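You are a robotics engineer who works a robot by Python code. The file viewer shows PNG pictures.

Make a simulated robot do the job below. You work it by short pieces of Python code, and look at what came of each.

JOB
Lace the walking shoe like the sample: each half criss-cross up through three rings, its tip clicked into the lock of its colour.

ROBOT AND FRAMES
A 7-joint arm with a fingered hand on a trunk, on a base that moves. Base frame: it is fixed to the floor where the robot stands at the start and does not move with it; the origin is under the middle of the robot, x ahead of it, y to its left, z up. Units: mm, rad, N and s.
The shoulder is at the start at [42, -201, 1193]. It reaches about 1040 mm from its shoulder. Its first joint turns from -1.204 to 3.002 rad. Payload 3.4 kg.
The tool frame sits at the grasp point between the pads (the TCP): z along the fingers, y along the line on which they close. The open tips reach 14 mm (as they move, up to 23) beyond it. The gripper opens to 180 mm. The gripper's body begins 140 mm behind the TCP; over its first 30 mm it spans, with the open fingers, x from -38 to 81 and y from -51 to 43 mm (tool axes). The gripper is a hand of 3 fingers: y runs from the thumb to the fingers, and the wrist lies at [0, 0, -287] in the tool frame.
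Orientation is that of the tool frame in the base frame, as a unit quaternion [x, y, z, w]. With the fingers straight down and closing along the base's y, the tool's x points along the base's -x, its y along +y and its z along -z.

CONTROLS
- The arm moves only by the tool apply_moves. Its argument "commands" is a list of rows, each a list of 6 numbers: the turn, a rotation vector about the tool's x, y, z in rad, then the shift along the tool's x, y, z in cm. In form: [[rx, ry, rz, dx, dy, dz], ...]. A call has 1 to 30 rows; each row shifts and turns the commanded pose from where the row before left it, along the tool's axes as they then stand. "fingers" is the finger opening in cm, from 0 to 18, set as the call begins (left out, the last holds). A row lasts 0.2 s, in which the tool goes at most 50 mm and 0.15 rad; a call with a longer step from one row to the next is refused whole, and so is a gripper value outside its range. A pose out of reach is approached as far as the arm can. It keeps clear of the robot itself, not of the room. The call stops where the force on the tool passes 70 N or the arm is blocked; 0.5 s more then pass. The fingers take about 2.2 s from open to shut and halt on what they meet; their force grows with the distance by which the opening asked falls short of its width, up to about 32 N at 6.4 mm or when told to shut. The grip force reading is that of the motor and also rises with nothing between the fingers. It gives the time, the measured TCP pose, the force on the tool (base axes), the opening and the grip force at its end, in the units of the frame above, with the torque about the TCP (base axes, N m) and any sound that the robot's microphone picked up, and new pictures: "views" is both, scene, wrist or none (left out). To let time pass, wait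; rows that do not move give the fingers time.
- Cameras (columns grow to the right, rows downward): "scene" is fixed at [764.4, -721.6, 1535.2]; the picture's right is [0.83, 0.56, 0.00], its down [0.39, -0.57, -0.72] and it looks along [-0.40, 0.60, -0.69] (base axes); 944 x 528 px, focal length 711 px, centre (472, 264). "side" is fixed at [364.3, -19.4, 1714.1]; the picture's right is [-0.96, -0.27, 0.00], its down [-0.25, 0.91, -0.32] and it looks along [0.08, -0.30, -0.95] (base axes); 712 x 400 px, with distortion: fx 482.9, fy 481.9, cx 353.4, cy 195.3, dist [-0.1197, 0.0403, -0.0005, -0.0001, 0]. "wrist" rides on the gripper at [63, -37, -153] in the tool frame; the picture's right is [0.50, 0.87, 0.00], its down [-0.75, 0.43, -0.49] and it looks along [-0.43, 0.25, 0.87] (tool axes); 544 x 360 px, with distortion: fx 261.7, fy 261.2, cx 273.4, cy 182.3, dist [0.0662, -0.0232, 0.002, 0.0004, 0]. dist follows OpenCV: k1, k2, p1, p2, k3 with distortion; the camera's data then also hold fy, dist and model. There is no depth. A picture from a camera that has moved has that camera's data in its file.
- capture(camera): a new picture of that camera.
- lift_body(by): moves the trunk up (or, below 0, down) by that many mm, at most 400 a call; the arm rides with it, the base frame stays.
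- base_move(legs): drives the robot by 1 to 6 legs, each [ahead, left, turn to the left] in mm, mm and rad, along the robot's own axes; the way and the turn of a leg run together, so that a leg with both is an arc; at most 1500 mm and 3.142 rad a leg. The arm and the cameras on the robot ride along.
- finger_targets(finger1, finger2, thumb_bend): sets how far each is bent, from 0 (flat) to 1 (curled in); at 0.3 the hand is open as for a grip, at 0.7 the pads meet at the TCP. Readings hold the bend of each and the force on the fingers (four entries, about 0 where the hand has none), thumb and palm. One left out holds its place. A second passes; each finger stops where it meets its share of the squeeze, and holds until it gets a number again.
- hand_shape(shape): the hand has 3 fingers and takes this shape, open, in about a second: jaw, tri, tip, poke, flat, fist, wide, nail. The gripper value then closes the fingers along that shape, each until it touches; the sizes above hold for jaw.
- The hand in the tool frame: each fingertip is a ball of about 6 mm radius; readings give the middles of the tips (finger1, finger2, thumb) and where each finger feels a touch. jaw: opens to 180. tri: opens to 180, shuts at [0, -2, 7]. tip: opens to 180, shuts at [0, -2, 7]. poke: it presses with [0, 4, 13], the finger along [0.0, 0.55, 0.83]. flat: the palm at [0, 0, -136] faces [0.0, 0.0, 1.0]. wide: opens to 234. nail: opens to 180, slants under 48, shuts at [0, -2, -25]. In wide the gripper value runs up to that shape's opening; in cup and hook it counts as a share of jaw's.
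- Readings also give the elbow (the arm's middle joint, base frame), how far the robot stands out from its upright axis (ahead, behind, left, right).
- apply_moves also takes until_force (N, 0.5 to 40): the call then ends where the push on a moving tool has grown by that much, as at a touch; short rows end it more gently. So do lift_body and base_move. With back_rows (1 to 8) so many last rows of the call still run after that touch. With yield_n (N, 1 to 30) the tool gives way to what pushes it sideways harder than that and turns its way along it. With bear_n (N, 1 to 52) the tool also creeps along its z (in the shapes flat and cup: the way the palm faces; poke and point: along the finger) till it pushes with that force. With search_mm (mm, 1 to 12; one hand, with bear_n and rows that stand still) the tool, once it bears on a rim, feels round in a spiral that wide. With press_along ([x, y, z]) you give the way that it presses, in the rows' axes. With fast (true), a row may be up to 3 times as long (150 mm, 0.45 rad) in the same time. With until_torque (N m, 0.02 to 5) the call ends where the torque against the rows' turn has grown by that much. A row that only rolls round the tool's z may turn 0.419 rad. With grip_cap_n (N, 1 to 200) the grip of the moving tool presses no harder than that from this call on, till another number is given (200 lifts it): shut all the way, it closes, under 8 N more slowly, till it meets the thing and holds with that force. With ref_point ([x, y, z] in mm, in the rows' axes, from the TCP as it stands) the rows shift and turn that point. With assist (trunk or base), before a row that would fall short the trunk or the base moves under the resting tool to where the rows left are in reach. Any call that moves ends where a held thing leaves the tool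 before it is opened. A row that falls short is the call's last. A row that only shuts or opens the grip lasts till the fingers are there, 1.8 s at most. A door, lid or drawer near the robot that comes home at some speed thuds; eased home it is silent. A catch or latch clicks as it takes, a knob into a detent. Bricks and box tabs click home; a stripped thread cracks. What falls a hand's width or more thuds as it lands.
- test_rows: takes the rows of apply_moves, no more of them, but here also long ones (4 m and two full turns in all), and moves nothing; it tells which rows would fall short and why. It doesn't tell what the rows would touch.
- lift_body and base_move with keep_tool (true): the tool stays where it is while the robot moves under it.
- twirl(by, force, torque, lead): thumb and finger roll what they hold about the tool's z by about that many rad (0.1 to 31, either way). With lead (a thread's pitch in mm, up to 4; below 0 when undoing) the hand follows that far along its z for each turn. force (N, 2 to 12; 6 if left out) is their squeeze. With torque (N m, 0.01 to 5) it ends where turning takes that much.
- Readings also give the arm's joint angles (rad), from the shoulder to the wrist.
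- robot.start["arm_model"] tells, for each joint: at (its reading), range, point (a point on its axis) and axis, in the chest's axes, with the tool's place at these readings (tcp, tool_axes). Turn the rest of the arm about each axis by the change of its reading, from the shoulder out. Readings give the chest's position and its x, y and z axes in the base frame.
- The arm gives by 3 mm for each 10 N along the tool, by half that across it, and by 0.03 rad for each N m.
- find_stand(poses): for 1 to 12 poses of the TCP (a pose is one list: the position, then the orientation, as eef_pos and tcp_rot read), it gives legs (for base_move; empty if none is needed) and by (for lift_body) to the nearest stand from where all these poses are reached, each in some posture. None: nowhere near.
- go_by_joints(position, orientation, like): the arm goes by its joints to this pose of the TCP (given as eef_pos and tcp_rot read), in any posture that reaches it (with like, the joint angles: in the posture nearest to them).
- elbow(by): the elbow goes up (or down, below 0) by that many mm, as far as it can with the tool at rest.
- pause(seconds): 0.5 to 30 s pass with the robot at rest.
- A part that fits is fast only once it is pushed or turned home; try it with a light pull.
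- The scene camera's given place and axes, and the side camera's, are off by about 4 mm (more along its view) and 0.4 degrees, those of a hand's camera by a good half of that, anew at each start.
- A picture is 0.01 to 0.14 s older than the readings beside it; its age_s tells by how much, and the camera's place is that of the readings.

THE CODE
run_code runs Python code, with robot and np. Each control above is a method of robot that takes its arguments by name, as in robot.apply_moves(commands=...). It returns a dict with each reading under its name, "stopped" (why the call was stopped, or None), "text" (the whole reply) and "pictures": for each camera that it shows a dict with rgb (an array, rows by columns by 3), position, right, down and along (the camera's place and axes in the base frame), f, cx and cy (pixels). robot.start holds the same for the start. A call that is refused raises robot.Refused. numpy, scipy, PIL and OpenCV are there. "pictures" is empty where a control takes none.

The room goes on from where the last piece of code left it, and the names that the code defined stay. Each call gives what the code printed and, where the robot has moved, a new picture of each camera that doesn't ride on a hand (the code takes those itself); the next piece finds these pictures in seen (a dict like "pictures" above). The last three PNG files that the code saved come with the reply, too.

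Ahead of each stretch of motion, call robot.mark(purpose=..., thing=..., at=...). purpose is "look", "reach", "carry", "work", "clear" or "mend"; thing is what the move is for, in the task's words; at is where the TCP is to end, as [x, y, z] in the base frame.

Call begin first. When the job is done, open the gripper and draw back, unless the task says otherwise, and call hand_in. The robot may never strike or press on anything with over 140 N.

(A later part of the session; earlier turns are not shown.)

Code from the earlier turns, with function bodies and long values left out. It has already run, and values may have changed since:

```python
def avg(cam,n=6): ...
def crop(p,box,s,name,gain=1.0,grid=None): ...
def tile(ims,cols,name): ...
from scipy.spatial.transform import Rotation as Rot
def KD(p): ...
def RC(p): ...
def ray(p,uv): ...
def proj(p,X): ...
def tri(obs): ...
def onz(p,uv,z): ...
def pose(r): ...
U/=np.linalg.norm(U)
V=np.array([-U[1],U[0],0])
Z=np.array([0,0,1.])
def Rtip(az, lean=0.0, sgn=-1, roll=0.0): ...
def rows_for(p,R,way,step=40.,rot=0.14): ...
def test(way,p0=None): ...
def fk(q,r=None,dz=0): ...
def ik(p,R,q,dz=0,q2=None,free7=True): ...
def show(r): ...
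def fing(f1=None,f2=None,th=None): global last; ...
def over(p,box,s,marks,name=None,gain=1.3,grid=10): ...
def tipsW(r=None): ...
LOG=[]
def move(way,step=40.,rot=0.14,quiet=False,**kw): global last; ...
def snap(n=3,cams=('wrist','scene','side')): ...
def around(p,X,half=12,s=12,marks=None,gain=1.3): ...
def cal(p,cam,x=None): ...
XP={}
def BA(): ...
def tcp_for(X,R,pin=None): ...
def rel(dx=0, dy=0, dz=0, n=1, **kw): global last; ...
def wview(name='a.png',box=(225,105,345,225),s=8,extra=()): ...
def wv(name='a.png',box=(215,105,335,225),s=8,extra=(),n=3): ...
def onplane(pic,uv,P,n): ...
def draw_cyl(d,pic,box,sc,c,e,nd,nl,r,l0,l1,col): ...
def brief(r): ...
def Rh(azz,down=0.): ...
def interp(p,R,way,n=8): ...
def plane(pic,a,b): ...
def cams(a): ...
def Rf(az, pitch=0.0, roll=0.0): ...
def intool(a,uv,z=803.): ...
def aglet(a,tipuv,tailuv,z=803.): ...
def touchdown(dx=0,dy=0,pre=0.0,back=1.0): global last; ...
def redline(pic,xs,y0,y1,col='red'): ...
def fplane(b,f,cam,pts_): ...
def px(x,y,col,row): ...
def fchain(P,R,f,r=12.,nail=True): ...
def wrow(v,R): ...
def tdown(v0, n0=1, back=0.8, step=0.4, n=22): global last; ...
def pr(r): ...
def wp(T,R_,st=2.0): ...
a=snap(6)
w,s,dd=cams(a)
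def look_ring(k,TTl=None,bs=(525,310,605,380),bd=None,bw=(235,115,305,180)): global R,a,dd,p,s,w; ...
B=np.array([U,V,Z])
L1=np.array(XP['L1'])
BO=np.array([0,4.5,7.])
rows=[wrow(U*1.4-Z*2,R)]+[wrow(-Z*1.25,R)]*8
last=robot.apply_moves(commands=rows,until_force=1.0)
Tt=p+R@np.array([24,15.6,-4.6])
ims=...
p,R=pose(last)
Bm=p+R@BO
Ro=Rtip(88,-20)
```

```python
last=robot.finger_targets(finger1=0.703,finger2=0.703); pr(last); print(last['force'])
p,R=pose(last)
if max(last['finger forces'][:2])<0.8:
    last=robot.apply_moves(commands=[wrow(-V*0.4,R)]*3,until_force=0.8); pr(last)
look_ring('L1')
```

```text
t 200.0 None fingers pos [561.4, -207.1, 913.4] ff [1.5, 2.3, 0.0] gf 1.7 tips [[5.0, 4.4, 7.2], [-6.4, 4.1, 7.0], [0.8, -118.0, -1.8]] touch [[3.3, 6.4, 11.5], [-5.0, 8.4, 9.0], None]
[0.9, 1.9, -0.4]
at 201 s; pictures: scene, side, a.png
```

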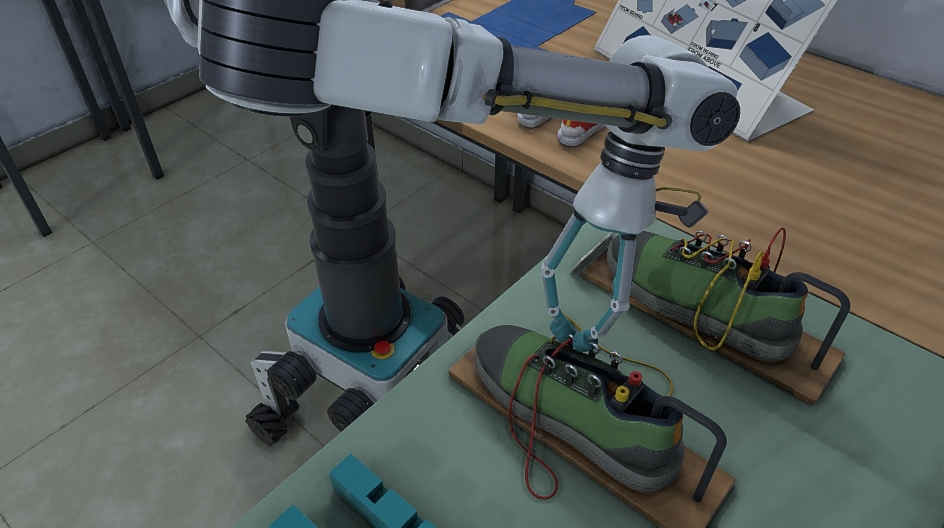

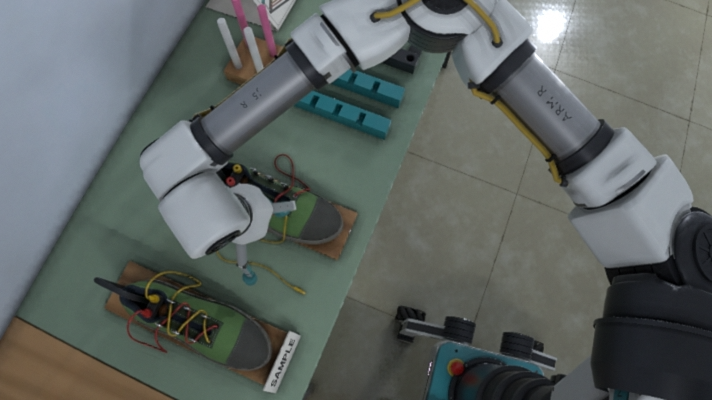

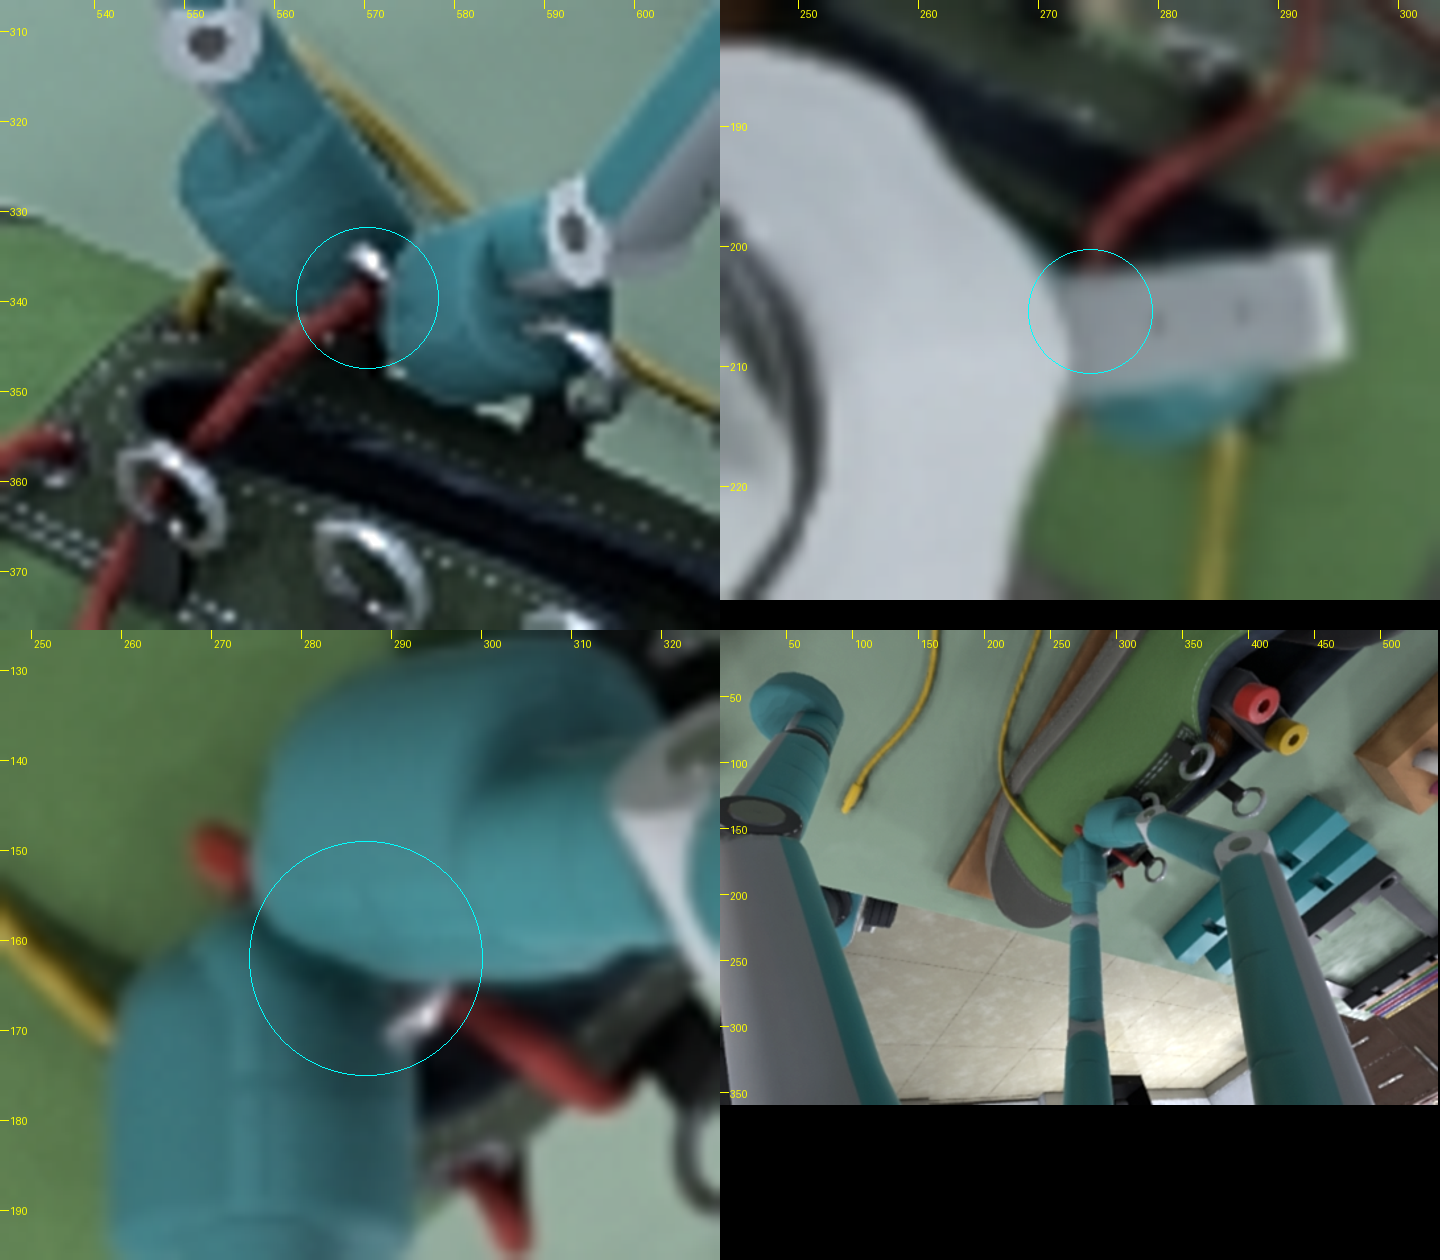

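```python
last=robot.finger_targets(finger1=0.73,finger2=0.73); pr(last); print(last['force'])
look_ring('L1')
```

```text
t 201.7 None fingers pos [560.7, -205.9, 913.7] ff [3.4, 3.6, 0.0] gf 3.7 tips [[5.4, 3.6, 5.5], [-5.3, 1.8, 6.4], [0.8, -118.0, -1.8]] touch [[2.2, 5.2, 11.9], [-2.7, 3.6, 12.5], None]
[-0.2, 0.5, 0.4]
at 202 s; pictures: scene, side, a.png
```

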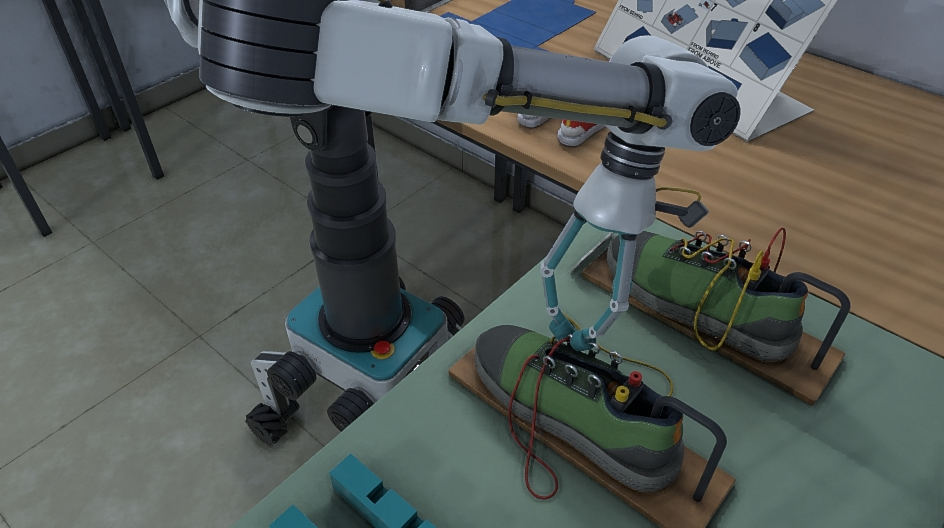

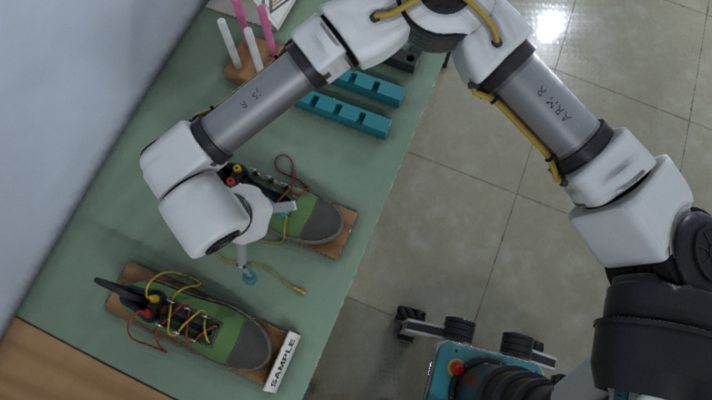

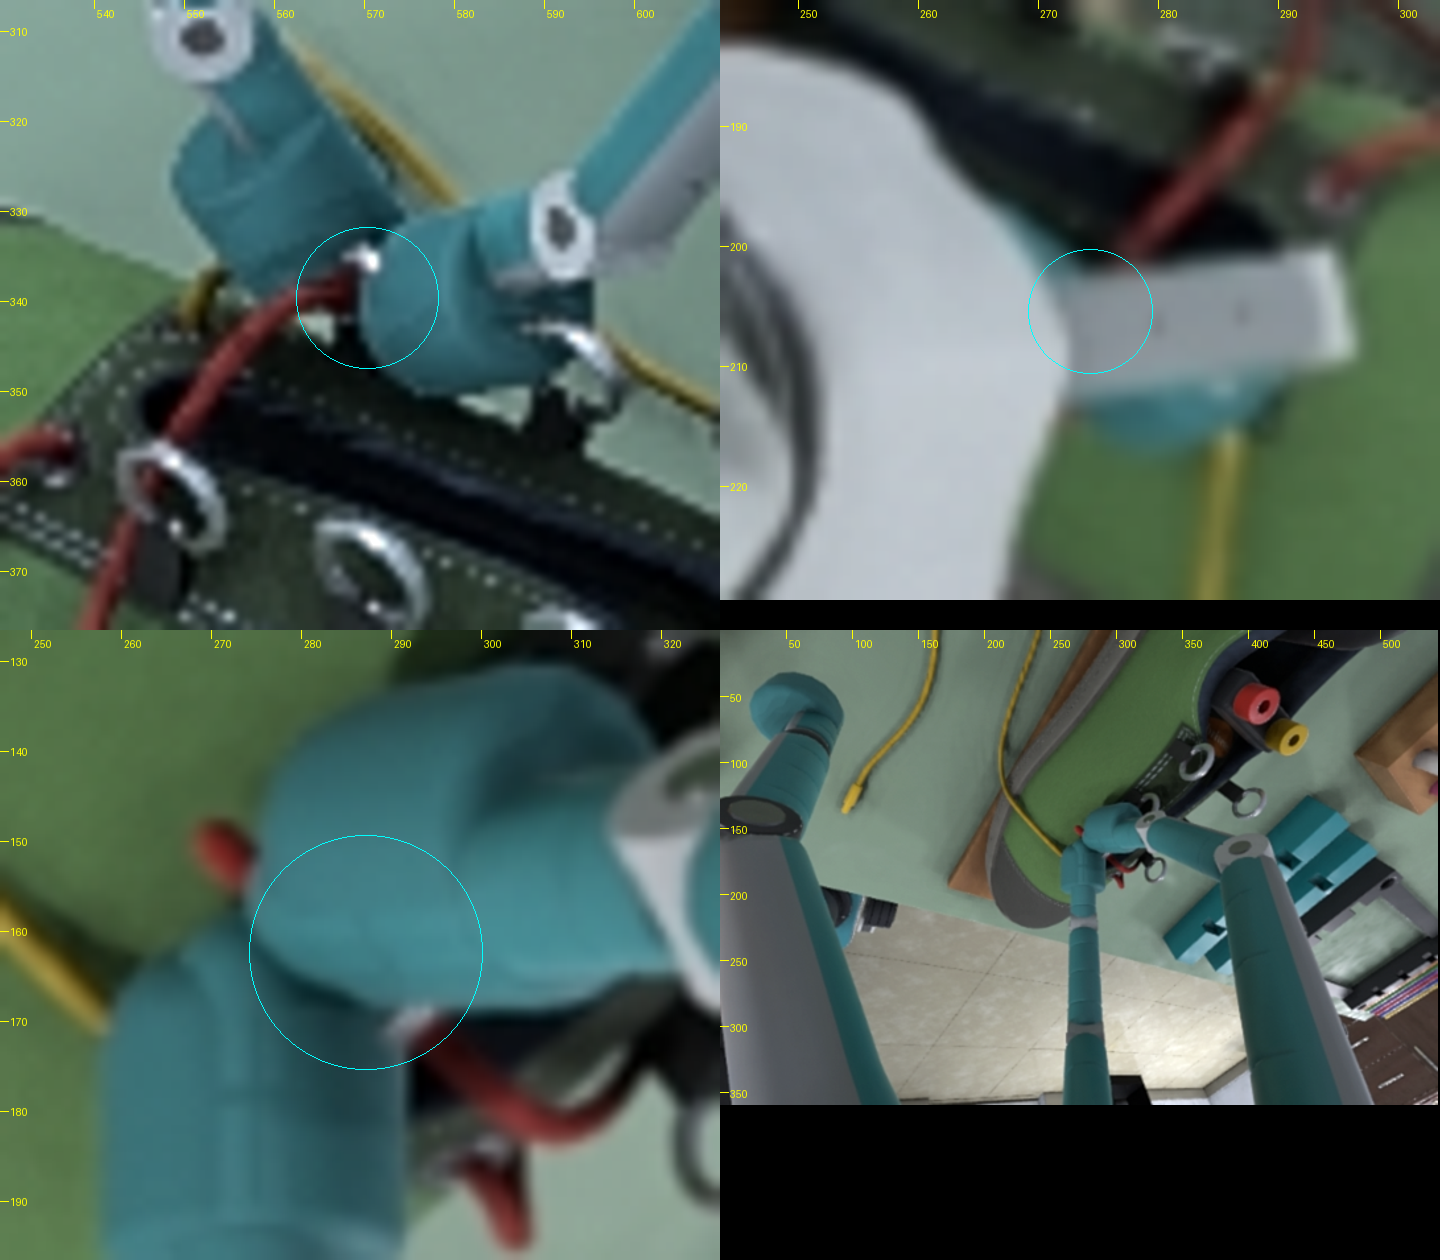

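```python
p,R=pose(last)
robot.mark(purpose='work',thing='red lace: pull through first left ring',at=[430.,-120.,1200.])
rows=[wrow(V*2.5-Z*1.2,R)]*3+[wrow(V*4,R)]*2+[wrow(V*6+Z*3,R)]*3
last=robot.apply_moves(commands=rows,until_force=2.0); pr(last)
look_ring('L1')
```

```text
t 203.0 None fingers pos [560.0, -203.5, 912.2] ff [3.3, 3.6, 0.0] gf 3.3 tips [[3.7, 3.7, 7.3], [-6.4, 2.4, 7.4], [0.8, -118.0, -1.8]] touch [[0.8, 5.9, 12.7], [-3.1, 5.2, 13.4], None]
at 203 s; pictures: scene, side, a.png
```

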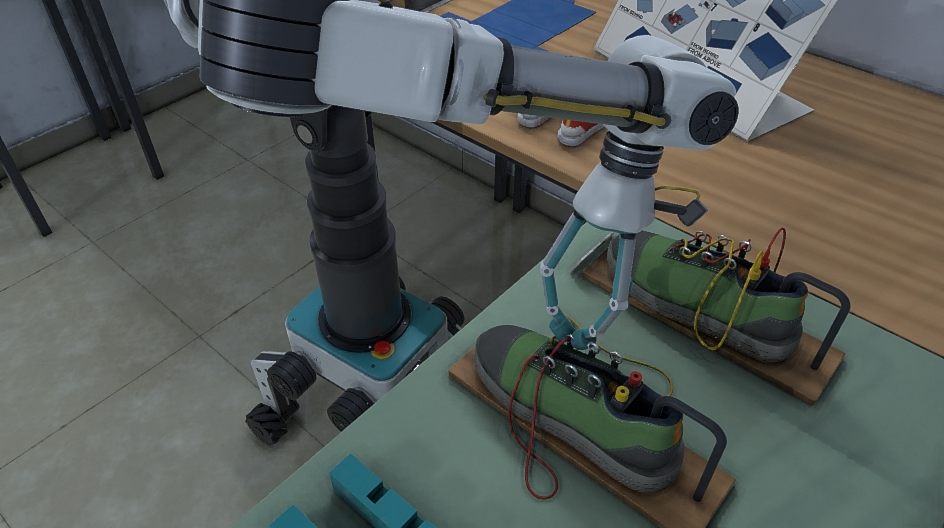

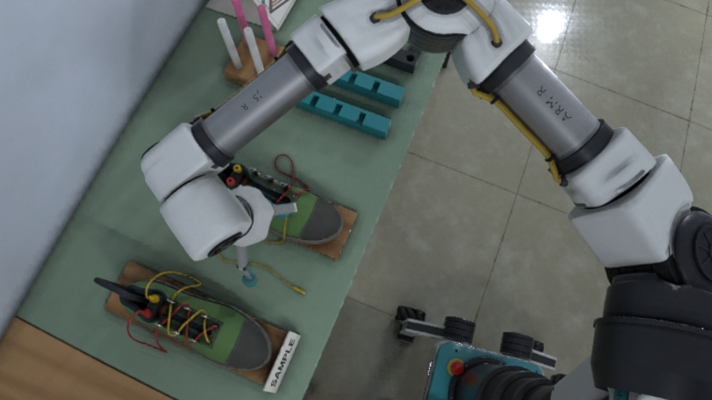

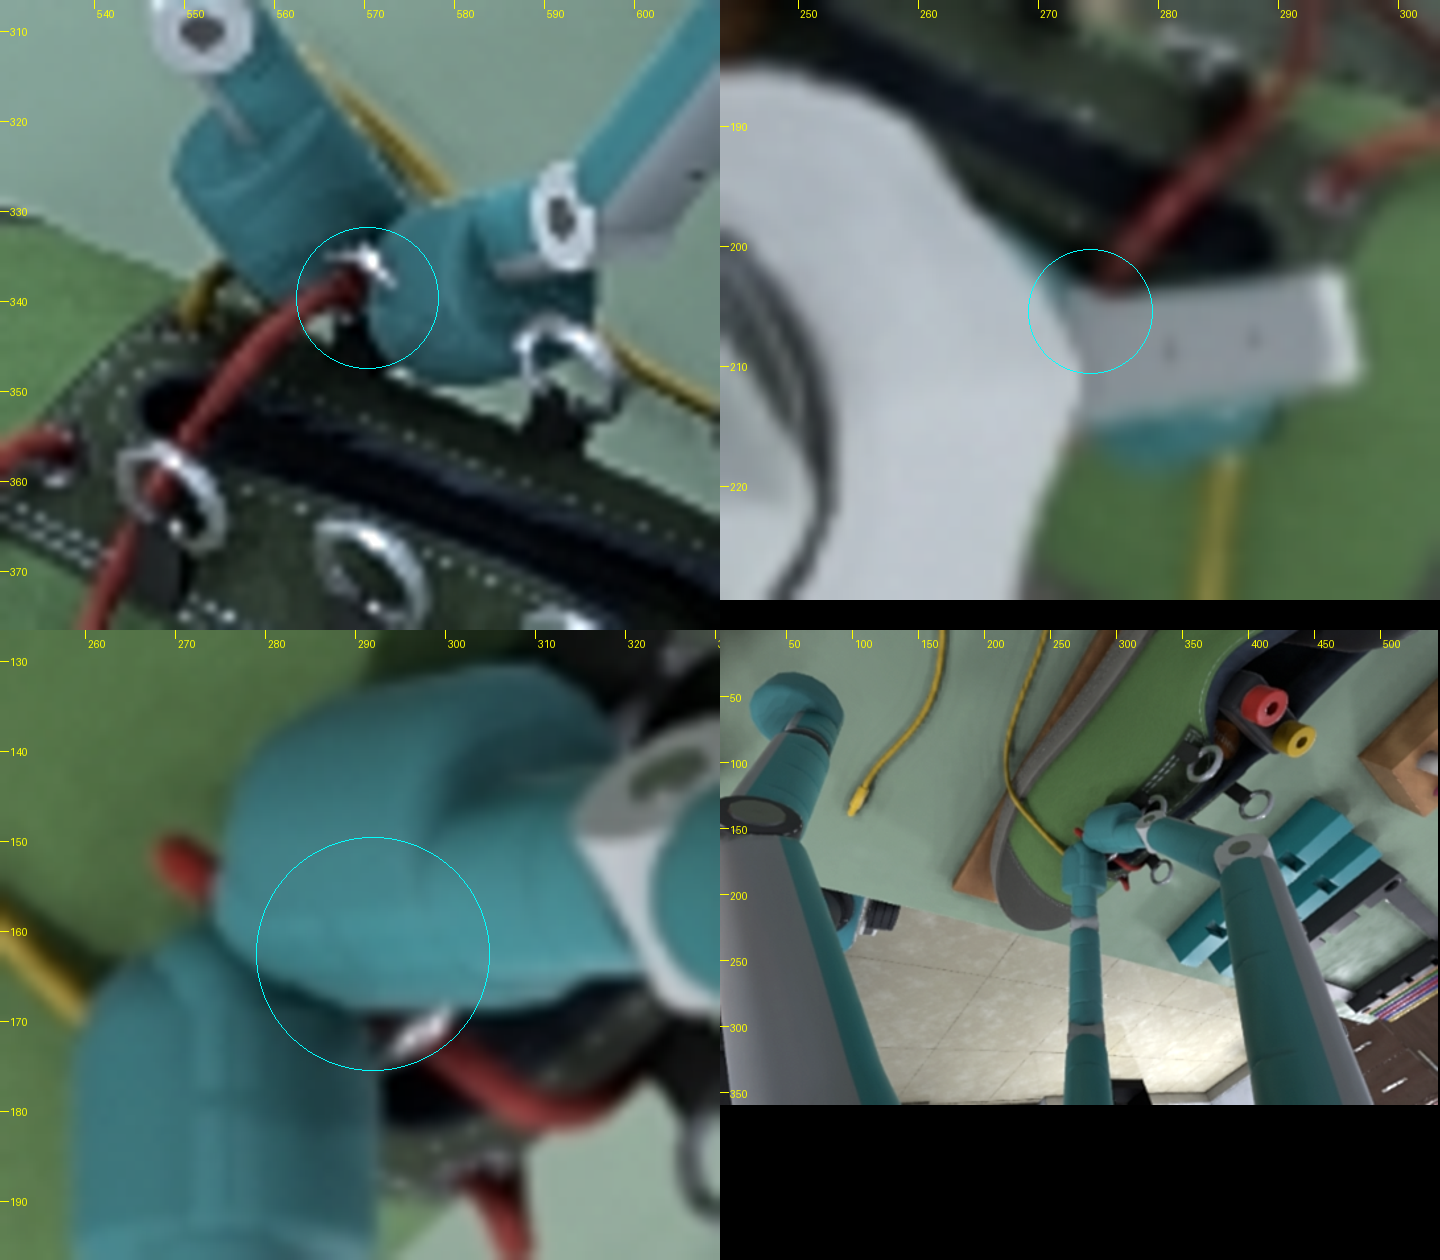

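```python
print(last['text'])
print(robot.test_rows(commands=[wrow(V*10,R),wrow(V*20+Z*10,R)])['text'])
for j in robot.start['arm_model']['joints'] if isinstance(robot.start['arm_model'],dict) and 'joints' in robot.start['arm_model'] else []: print(j['range'])
```

```text
clock: 203.0
eef_pos: [560.0, -203.5, 912.2]
tcp_rot: [0.987, -0.023, 0.0, 0.159]
force: [0.8, -0.2, -1.5]
ft_torque: [-0.03, -0.02, 0.02]
grip_width: 106.6
gripper_force: 3.3
shape: fingers
bend: [0.7, 0.7, 0.17]
finger forces: [3.3, 3.6, 0.0, 0.0, 0.0, 0.1]
fingertips: [[3.7, 3.7, 7.3], [-6.4, 2.4, 7.4], [0.8, -118.0, -1.8]]
touch: [[0.8, 5.9, 12.7], [-3.1, 5.2, 13.4], -]
joint angles: [-1.159, 2.56, 1.066, 1.562, -1.475, 1.527, -0.627]
elbow: [363.6, -388.3, 1295.3]
out of reach, approached as far as the arm can: row 3 (row 3: joint 1, 2 at its end (1 is at the shoulder); short by 5.0 mm and 0.0 rad)
joints allow a turn about the tool's z of: [3.665, -2.269]
trunk travel left (down, up): [-303.0, 239.0]
robot x, y, heading: [-2.2, 2.4, 0.0]
stands out: [663.0, 255.0, 236.0, 479.0]
chest position: [25.5, -4.2, 1197.3]
chest axes: [[0.9973, 0.0003, -0.0729], [0.0, 1.0, 0.0038], [0.0729, -0.0038, 0.9973]]
would fall short: row 1, 2 (row 1: joint 1, 2 at its end (1 is at the shoulder); short by 8.0 mm and 0.0 rad; another posture of the arm reaches the last pose; with assist the robot looks for a place from which the rows are in reach)
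fingertips at the last pose, as now bent (base frame): [[567.0, -180.0, 916.0], [557.0, -179.0, 916.0], [568.0, -62.0, 886.0]]
at 203 s; pictures: scene, side
```

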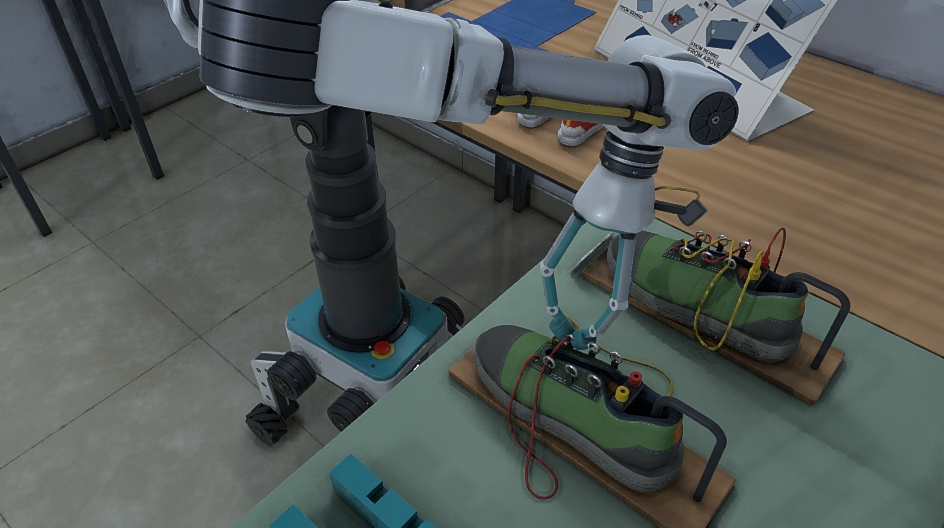

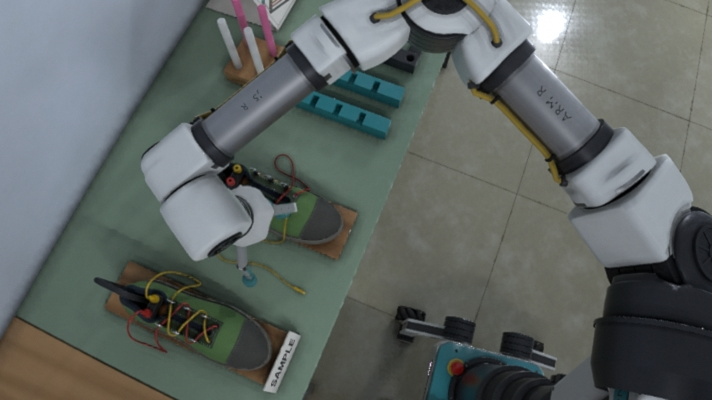

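```python
p,R=pose(last); CH=np.array([0,4.5,12.3]); C0=p+R@CH
way=[(C0+V*8-Z*1.0-Rtip(88,-15)@CH,Rtip(88,-15),2.5),(C0+V*20+Z*0-Rtip(86,-9)@CH,Rtip(86,-9),4),(C0+V*38+Z*14-Rtip(83,0)@CH,Rtip(83,0),8)]
test(way)
move(way,rot=0.06,until_force=2.5); pr(last)
look_ring('L1')
```

```text
every row is in reach
fingertips at the last pose, as now bent (base frame): [[568.0, -174.0, 921.0], [558.0, -172.0, 921.0], [579.0, -53.0, 930.0]]
t 205.6 stop None pos [563.8, -170.1, 928.1] F [0.1, -0.3, 0.0] T [0.04, 0.02, -0.03]
 bend [0.7, 0.7, 0.17] ff [3.2, 3.6, 0.0, 0.0, 0.1, 0.0] tips [[3.7, 2.9, 5.9], [-6.1, 2.0, 7.4], [0.8, -118.0, -1.8]] w 106.6 gf 2.9
 q [-1.094, 2.443, 1.023, 1.581, -1.258, 1.307, -0.691] elbow [335.2, -428.6, 1304.3]
  touch [[0.8, 5.3, 12.3], [-2.9, 4.8, 13.5], None]
  joints allow a turn about the tool's z of [3.665, -2.269]
  err [-1.11 -0.65 -0.13] [ 0.01  0.23 -0.11]
t 205.6 None fingers pos [563.8, -170.1, 928.1] ff [3.2, 3.6, 0.0] gf 2.9 tips [[3.7, 2.9, 5.9], [-6.1, 2.0, 7.4], [0.8, -118.0, -1.8]] touch [[0.8, 5.3, 12.3], [-2.9, 4.8, 13.5], None]
at 206 s; pictures: scene, side, a.png
```

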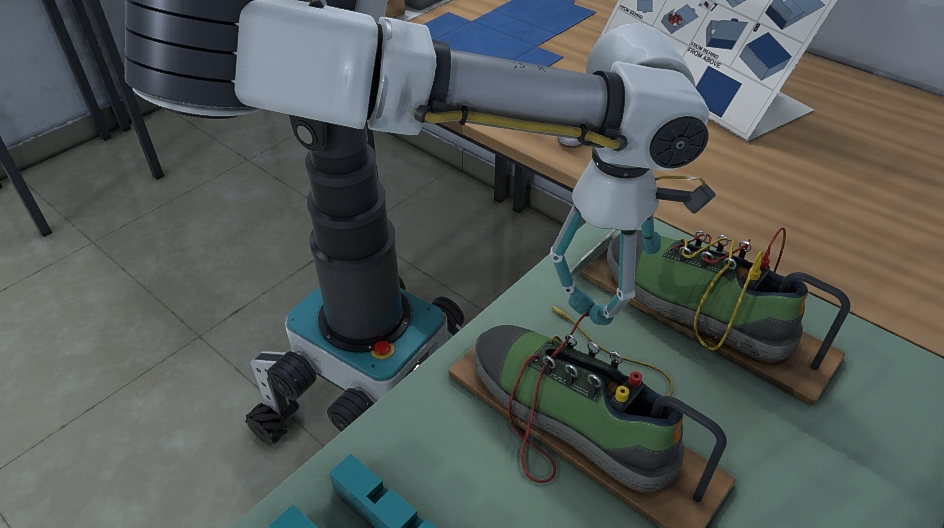

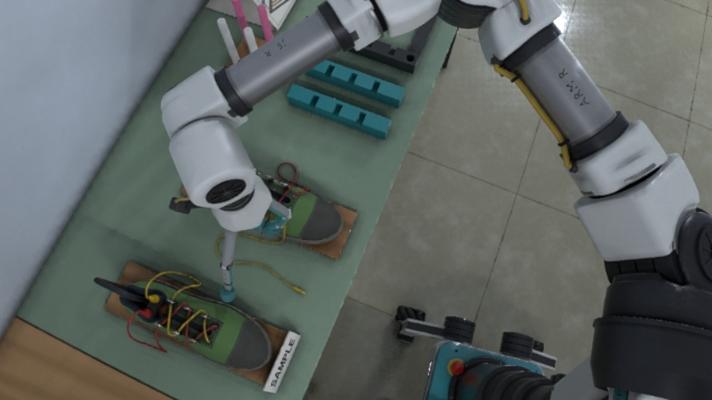

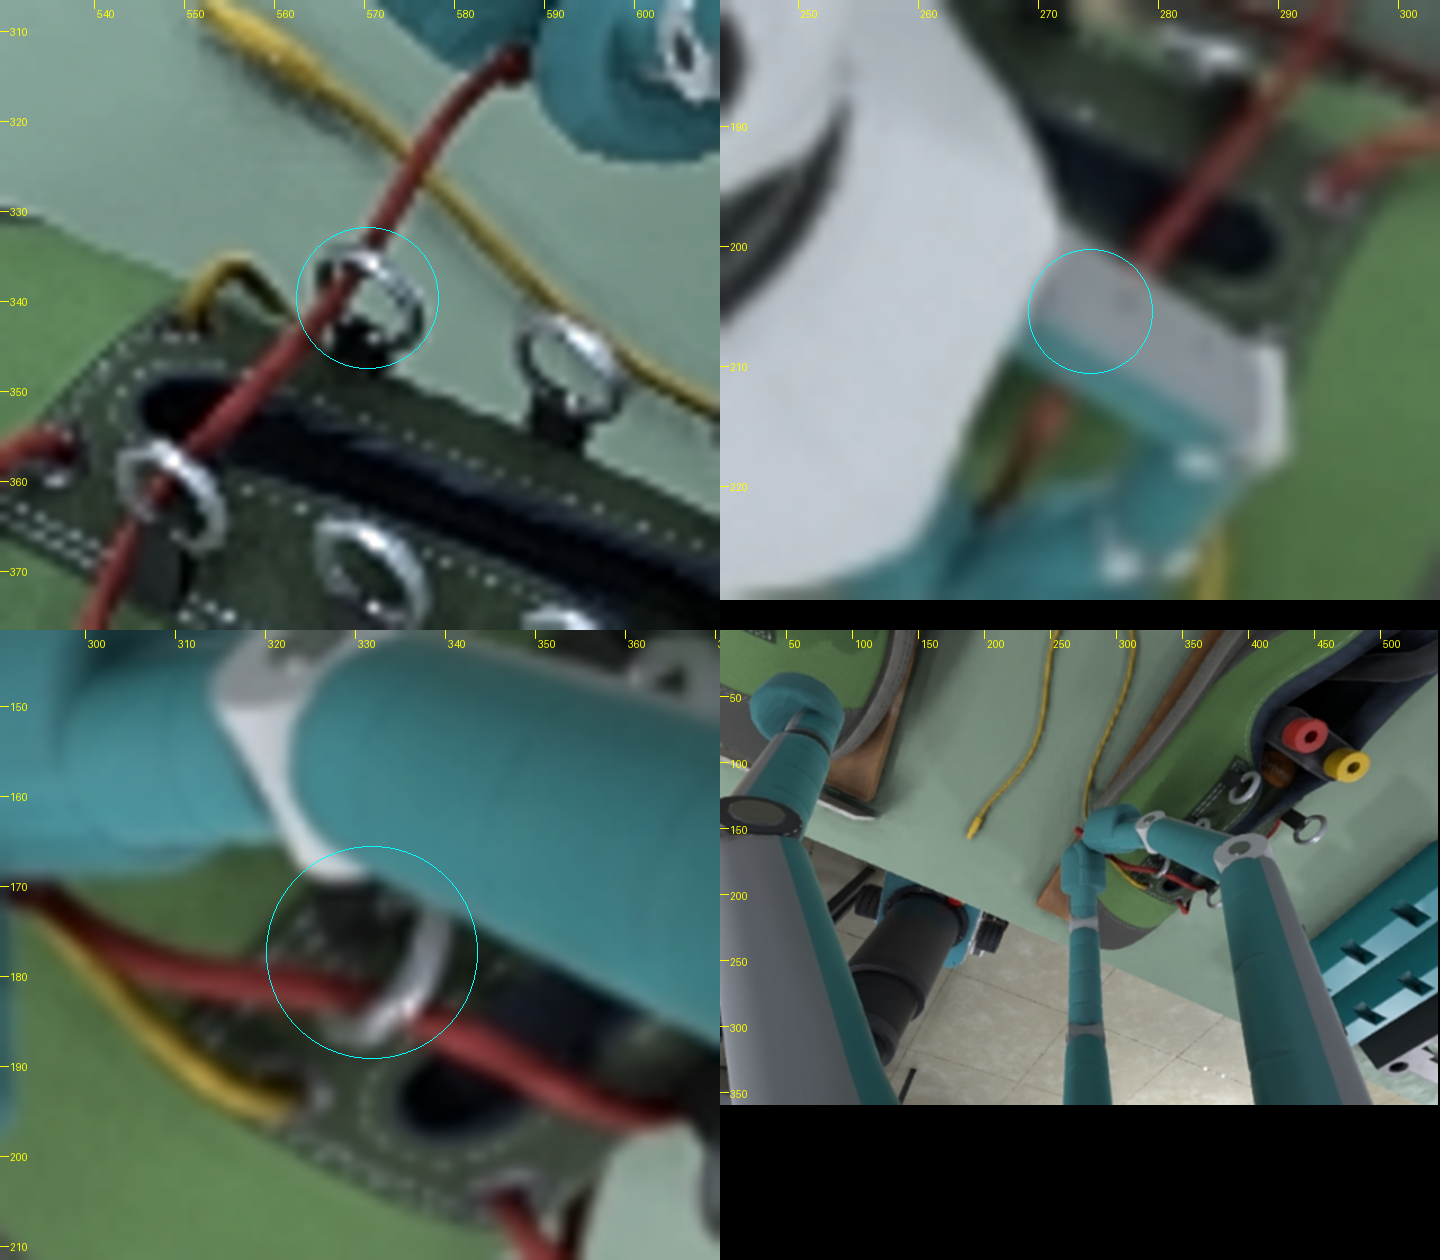

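```python
def P7(P,R_): return [float(x) for x in P]+[float(x) for x in Rot.from_matrix(R_).as_quat()]
poses=[P7([690,-150,816],Rtip(-7,8)),P7([495,-101,816],Rtip(169,8)),P7(np.array(XP['L2'])+V*13+Z*7,Rtip(88,-20)),P7(np.array(XP['L3'])+V*13+Z*7,Rtip(88,-20)),P7(np.array(XP['R1'])-V*13+Z*7,Rtip(-102,-20)),P7([620,-375,816],Rtip(-7,8))]
for q in poses: print(robot.find_stand(poses=[q])['text'].replace('\n',' | '))
print(robot.find_stand(poses=poses)['text'])
way=[(np.array([520,-160,1020.]),Rtip(83,15)),(np.array([450,-150,1200.]),Rtip(83,30)),(np.array([520,-140,1030.]),Rtip(50,15)),(np.array([600,-140,900.]),Rtip(10,10)),(np.array([690,-150,830.]),Rtip(-7,8))]
test(way)
o=LOG[-1]
crop(seen['side'],(130,150,390,380),4,'a.png',1.3,20);
```

```text
legs: [] | by: -100.0
legs: [] | by: 0.0
legs: [] | by: 0.0
legs: [] | by: 0.0
legs: [] | by: 0.0
legs: [] | by: 0.0
legs: []
by: -100.0
would fall short: row 5 (row 5: joint 1, 2 at its end (1 is at the shoulder); short by 68.0 mm and 0.175 rad; another posture of the arm reaches the last pose; with assist the robot looks for a place from which the rows are in reach)
fingertips at the last pose, as now bent (base frame): [[688.0, -154.0, 823.0], [690.0, -144.0, 822.0], [806.0, -164.0, 848.0]]
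at 206 s; pictures: scene, side, a.png
```

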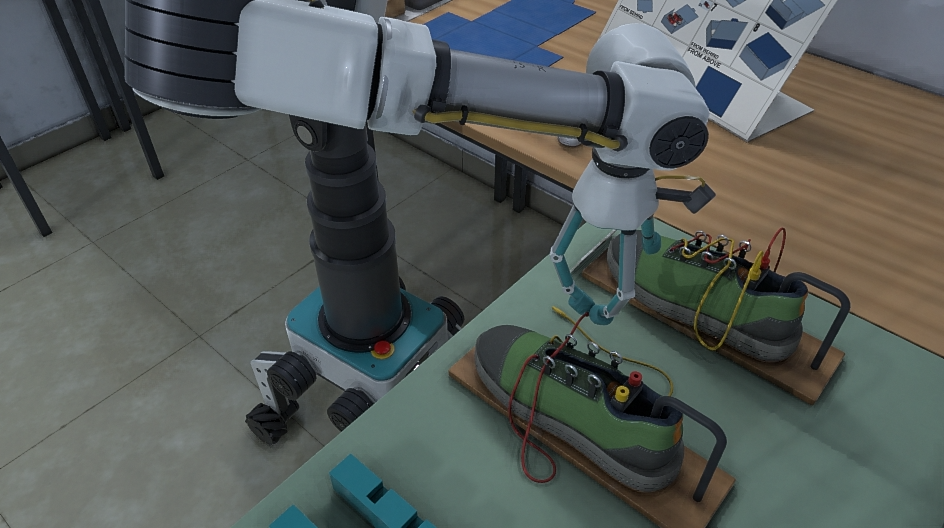

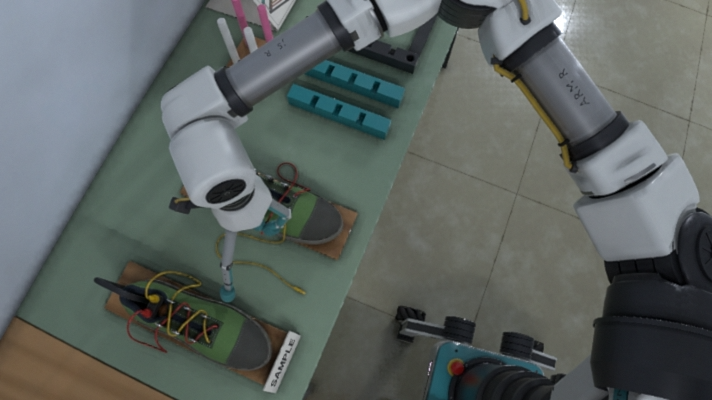

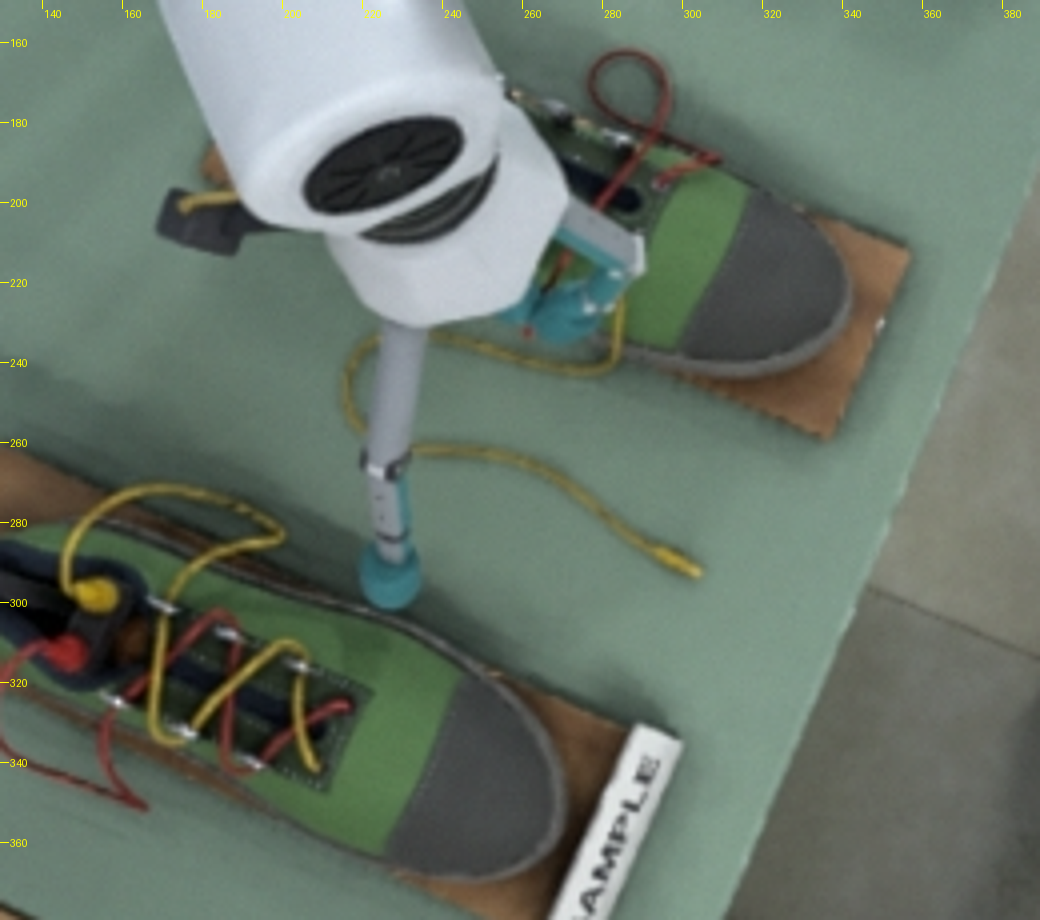

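```python
s0=cal(seen['scene'],'scene'); d0=cal(seen['side'],'side')
print('legs',onz(s0,(503,203),0),onz(s0,(520,211),0))
print('wood edge',onz(s0,(380,75),800),onz(s0,(600,198),800),onz(s0,(612,200),800))
print('green edge far',onz(d0,(20,318),800),onz(d0,(190,0),800),onz(d0,(305,398),800))
print('wheels',onz(s0,(268,425),40),onz(s0,(350,410),40),onz(s0,(450,315),40))
print('yellow',[onz(d0,uv,802).round(0) for uv in [(281,241),(255,239),(235,234),(217,243),(222,257),(240,262),(262,266),(285,281),(304,293)]])
print('sample sole',[onz(d0,uv,830).round(0) for uv in [(160,280),(200,295),(230,304),(255,325)]],'sample loop',onz(d0,(170,272),880),onz(d0,(199,284),830))
print('own sole',[onz(cal(LOG[50]['side'],'side'),uv,830).round(0) for uv in [(310,244),(280,238),(250,222),(215,203)]])
print(robot.start['arm_model'])
```

```text
legs [-210.19  905.04    0.  ] [-140.21  901.57    0.  ]
wood edge [-132.53  264.42  800.  ] [421.35 159.22 800.  ] [439.93 165.68 800.  ]
green edge far [993.8 107.8 800. ] [ 948.12 -674.44  800.  ] [421.38  81.32 800.  ]
wheels [-197.01 -187.31   40.  ] [-60.76 -41.11  40.  ] [-40.   357.84  40.  ]
yellow [array([ 551., -180.,  802.]), array([ 601., -170.,  802.]), array([ 642., -169.,  802.]), array([ 670., -142.,  802.]), array([ 650., -119.,  802.]), array([ 614., -120.,  802.]), array([ 570., -124.,  802.]), array([ 519., -109.,  802.]), array([478., -97., 802.])]
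sample sole [array([739., -42., 830.]), array([657., -38., 830.]), array([598., -38., 830.]), array([542., -16., 830.])] sample loop [705.82 -58.97 880.  ] [665.57 -56.21 830.  ]
own sole [array([ 491., -185.,  830.]), array([ 549., -180.,  830.]), array([ 613., -194.,  830.]), array([ 692., -211.,  830.])]
{'at': [0.78383, 1.72124, -0.1878, 1.92824, -1.25908, 2.01673, 1.93033], 'range': [[-1.15192, 2.96706], [-0.40143, 2.56563], [-2.56563, 2.56563], [0.03491, 2.51327], [-2.86234, 2.86234], [-2.00713, 2.00713], [-3.00197, 3.00197]], 'point': [[18.1, -118.8, 1.2], [18.0, -193.7, 1.7], [5.8, -307.7, 14.6], [3.6, -574.7, 62.9], [101.8, -568.0, 128.2], [274.2, -428.0, 244.0], [278.3, -428.6, 189.2]], 'axis': [[-0.0004, -1.0, 0.0061], [-0.7071, -0.004, -0.7071], [-0.1064, -0.988, 0.112], [-0.5548, 0.1524, 0.8179], [0.8102, 0.3224, 0.4895], [-0.3501, 0.936, -0.037], [0.0747, -0.0115, -0.9971]], 'slides': [False, False, False, False, False, False, False], 'tcp': [295.7, -431.3, -42.4], 'tool_axes': [[-0.9972, -0.0001, -0.0747], [0.0007, 0.9999, -0.0115], [0.0747, -0.0115, -0.9971]]}
at 206 s; pictures: none, as the robot has not moved
```

```python
PS={'lay':([690,-130,816],Rtip(-7,8)),'lay2':([620,-145,816],Rtip(-7,8)),'yel':([495,-101,816],Rtip(169,8)),'L2o':(np.array(XP['L2'])+V*13+Z*7,Rtip(88,-25)),'L3o':(np.array(XP['L3'])+V*13+Z*7,Rtip(88,-25)),'R1o':(np.array(XP['R1'])-V*13+Z*7,Rtip(-102,-25)),'layR':([620,-375,816],Rtip(-7,8)),'up':([450,-150,1200],Rtip(83,30)),'upR':([450,-340,1200],Rtip(-97,30))}
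qn=last['joint angles']
for dz in (0,-100,-180):
    print('dz',dz)
    for k,(P_,R_) in PS.items():
        q_,e,el=ik(np.array(P_,float),R_,qn,dz=dz,q2=2.3)
        print('  ',k,np.round(q_,2),round(e,1),el.round(0))
```

```text
dz 0
   lay [-1.15  2.57  0.78  1.43 -1.24  0.84  0.79] 58.6 [ 366. -389. 1289.]
   lay2 [-1.15  2.57  0.79  1.53 -1.33  0.9   0.93] 17.2 [ 366. -389. 1289.]
   yel [-1.15  2.57  0.8   1.69 -1.15  1.01 -2.11] 15.5 [ 366. -389. 1289.]
   L2o [-1.15  2.57  1.07  1.51 -1.53  1.57 -0.69] 25.0 [ 366. -384. 1297.]
   L3o [-1.15  2.57  1.08  1.44 -1.53  1.56 -0.76] 34.3 [ 366. -384. 1297.]
   R1o [-0.66  2.3   0.1   1.7  -0.37  0.75 -4.72] 0.0 [ 239. -483. 1368.]
   layR [-1.04  2.3   0.51  1.39 -1.13  0.85  0.39] 0.0 [ 296. -475. 1290.]
   up [-0.12  2.3   0.33  1.87 -0.39  1.17 -1.14] 0.0 [ 123. -478. 1450.]
   upR [-0.5   2.35  0.92  1.69 -1.31  2.01  2.29] 2.0 [ 216. -454. 1428.]
dz -100
   lay [-1.15  2.57  1.01  1.34 -1.29  1.13  0.79] 29.6 [ 366. -385. 1195.]
   lay2 [-1.15  2.48  1.07  1.53 -1.39  1.21  0.92] 7.2 [ 351. -411. 1191.]
   yel [-1.15  2.48  1.07  1.69 -1.19  1.32 -2.06] 7.1 [ 350. -413. 1191.]
   L2o [-1.15  2.57  1.31  1.43 -1.57  1.84 -0.76] 12.5 [ 365. -382. 1204.]
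   L3o [-1.15  2.57  1.32  1.36 -1.59  1.83 -0.83] 23.7 [ 365. -382. 1204.]
   R1o [-0.47  2.3   0.12  1.67 -0.42  0.95 -4.6 ] 0.0 [ 204. -483. 1302.]
   layR [-0.82  2.3   0.46  1.43 -1.06  0.99  0.36] 0.0 [ 269. -476. 1241.]
   up [-0.18  2.3   0.58  1.65 -0.4   1.42 -1.01] 0.0 [ 136. -473. 1351.]
   upR [-0.27  2.5   0.72  1.5  -1.17  2.01  2.07] 8.6 [ 175. -410. 1391.]
dz -180
   lay [-1.15  2.57  1.21  1.27 -1.34  1.35  0.77] 20.0 [ 366. -383. 1121.]
   lay2 [-1.15  2.46  1.28  1.5  -1.41  1.42  0.9 ] 5.8 [ 344. -418. 1116.]
   yel [-1.15  2.45  1.28  1.66 -1.18  1.53 -2.03] 5.6 [ 344. -420. 1115.]
   L2o [-1.12  2.57  1.47  1.37 -1.6   2.01 -0.83] 16.1 [ 360. -381. 1138.]
   L3o [-1.15  2.57  1.52  1.31 -1.66  2.01 -0.9 ] 28.1 [ 363. -381. 1131.]
   R1o [-0.38  2.3   0.2   1.59 -0.44  1.13 -4.52] 0.0 [ 186. -481. 1238.]
   layR [-0.7   2.3   0.48  1.41 -1.03  1.15  0.33] 0.0 [ 250. -475. 1188.]
   up [-0.4   2.3   1.03  1.39 -0.53  1.68 -0.83] 0.0 [ 184. -467. 1255.]
   upR [-0.15  2.57  0.64  1.38 -1.13  2.01  1.91] 35.3 [ 142. -391. 1336.]
at 206 s; pictures: none, as the robot has not moved
```

```python
move([(np.array([555,-165,970.]),Rtip(83,8),20),(np.array([530,-175,1050.]),Rtip(78,18),30)]); pr(last)
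last=robot.base_move(legs=[[0,0,0.22]]); pr(last); print(last['robot x, y, heading'],last['joint angles'])
look_ring('L1')
```

```text
t 207.3 stop None pos [530.4, -176.0, 1050.4] F [0.1, -0.1, 0.2] T [0.01, 0.02, 0.01]
 bend [0.7, 0.7, 0.17] ff [3.1, 3.7, 0.0, 0.0, 0.0, 0.0] tips [[3.7, 2.9, 5.9], [-6.1, 2.0, 7.4], [0.8, -118.0, -1.8]] w 106.6 gf 3.7
 q [-0.808, 2.201, 0.929, 1.73, -0.981, 1.234, -0.77] elbow [242.8, -495.4, 1340.3]
  touch [[1.0, 4.6, 11.7], [-2.2, 4.3, 13.7], None]
  joints allow a turn about the tool's z of [4.189, -2.269]
  err [ 0.4 -1.   0.4] [ 0.16 -0.09  0.02]
t 207.3 None fingers pos [530.4, -176.0, 1050.4] ff [3.1, 3.7, 0.0] gf 3.7 tips [[3.7, 2.9, 5.9], [-6.1, 2.0, 7.4], [0.8, -118.0, -1.8]] touch [[1.0, 4.6, 11.7], [-2.2, 4.3, 13.7], None]
t 208.7 None fingers pos [555.0, -55.0, 1050.6] ff [3.2, 3.7, 0.0] gf 3.9 tips [[3.7, 2.9, 5.9], [-6.1, 2.0, 7.4], [0.8, -118.0, -1.8]] touch [[0.7, 5.3, 12.5], [-3.3, 5.2, 12.9], None]
[-1.6, 2.3, 0.22] [-0.808, 2.197, 0.929, 1.73, -0.981, 1.236, -0.773]
at 209 s; pictures: scene, side, a.png
```

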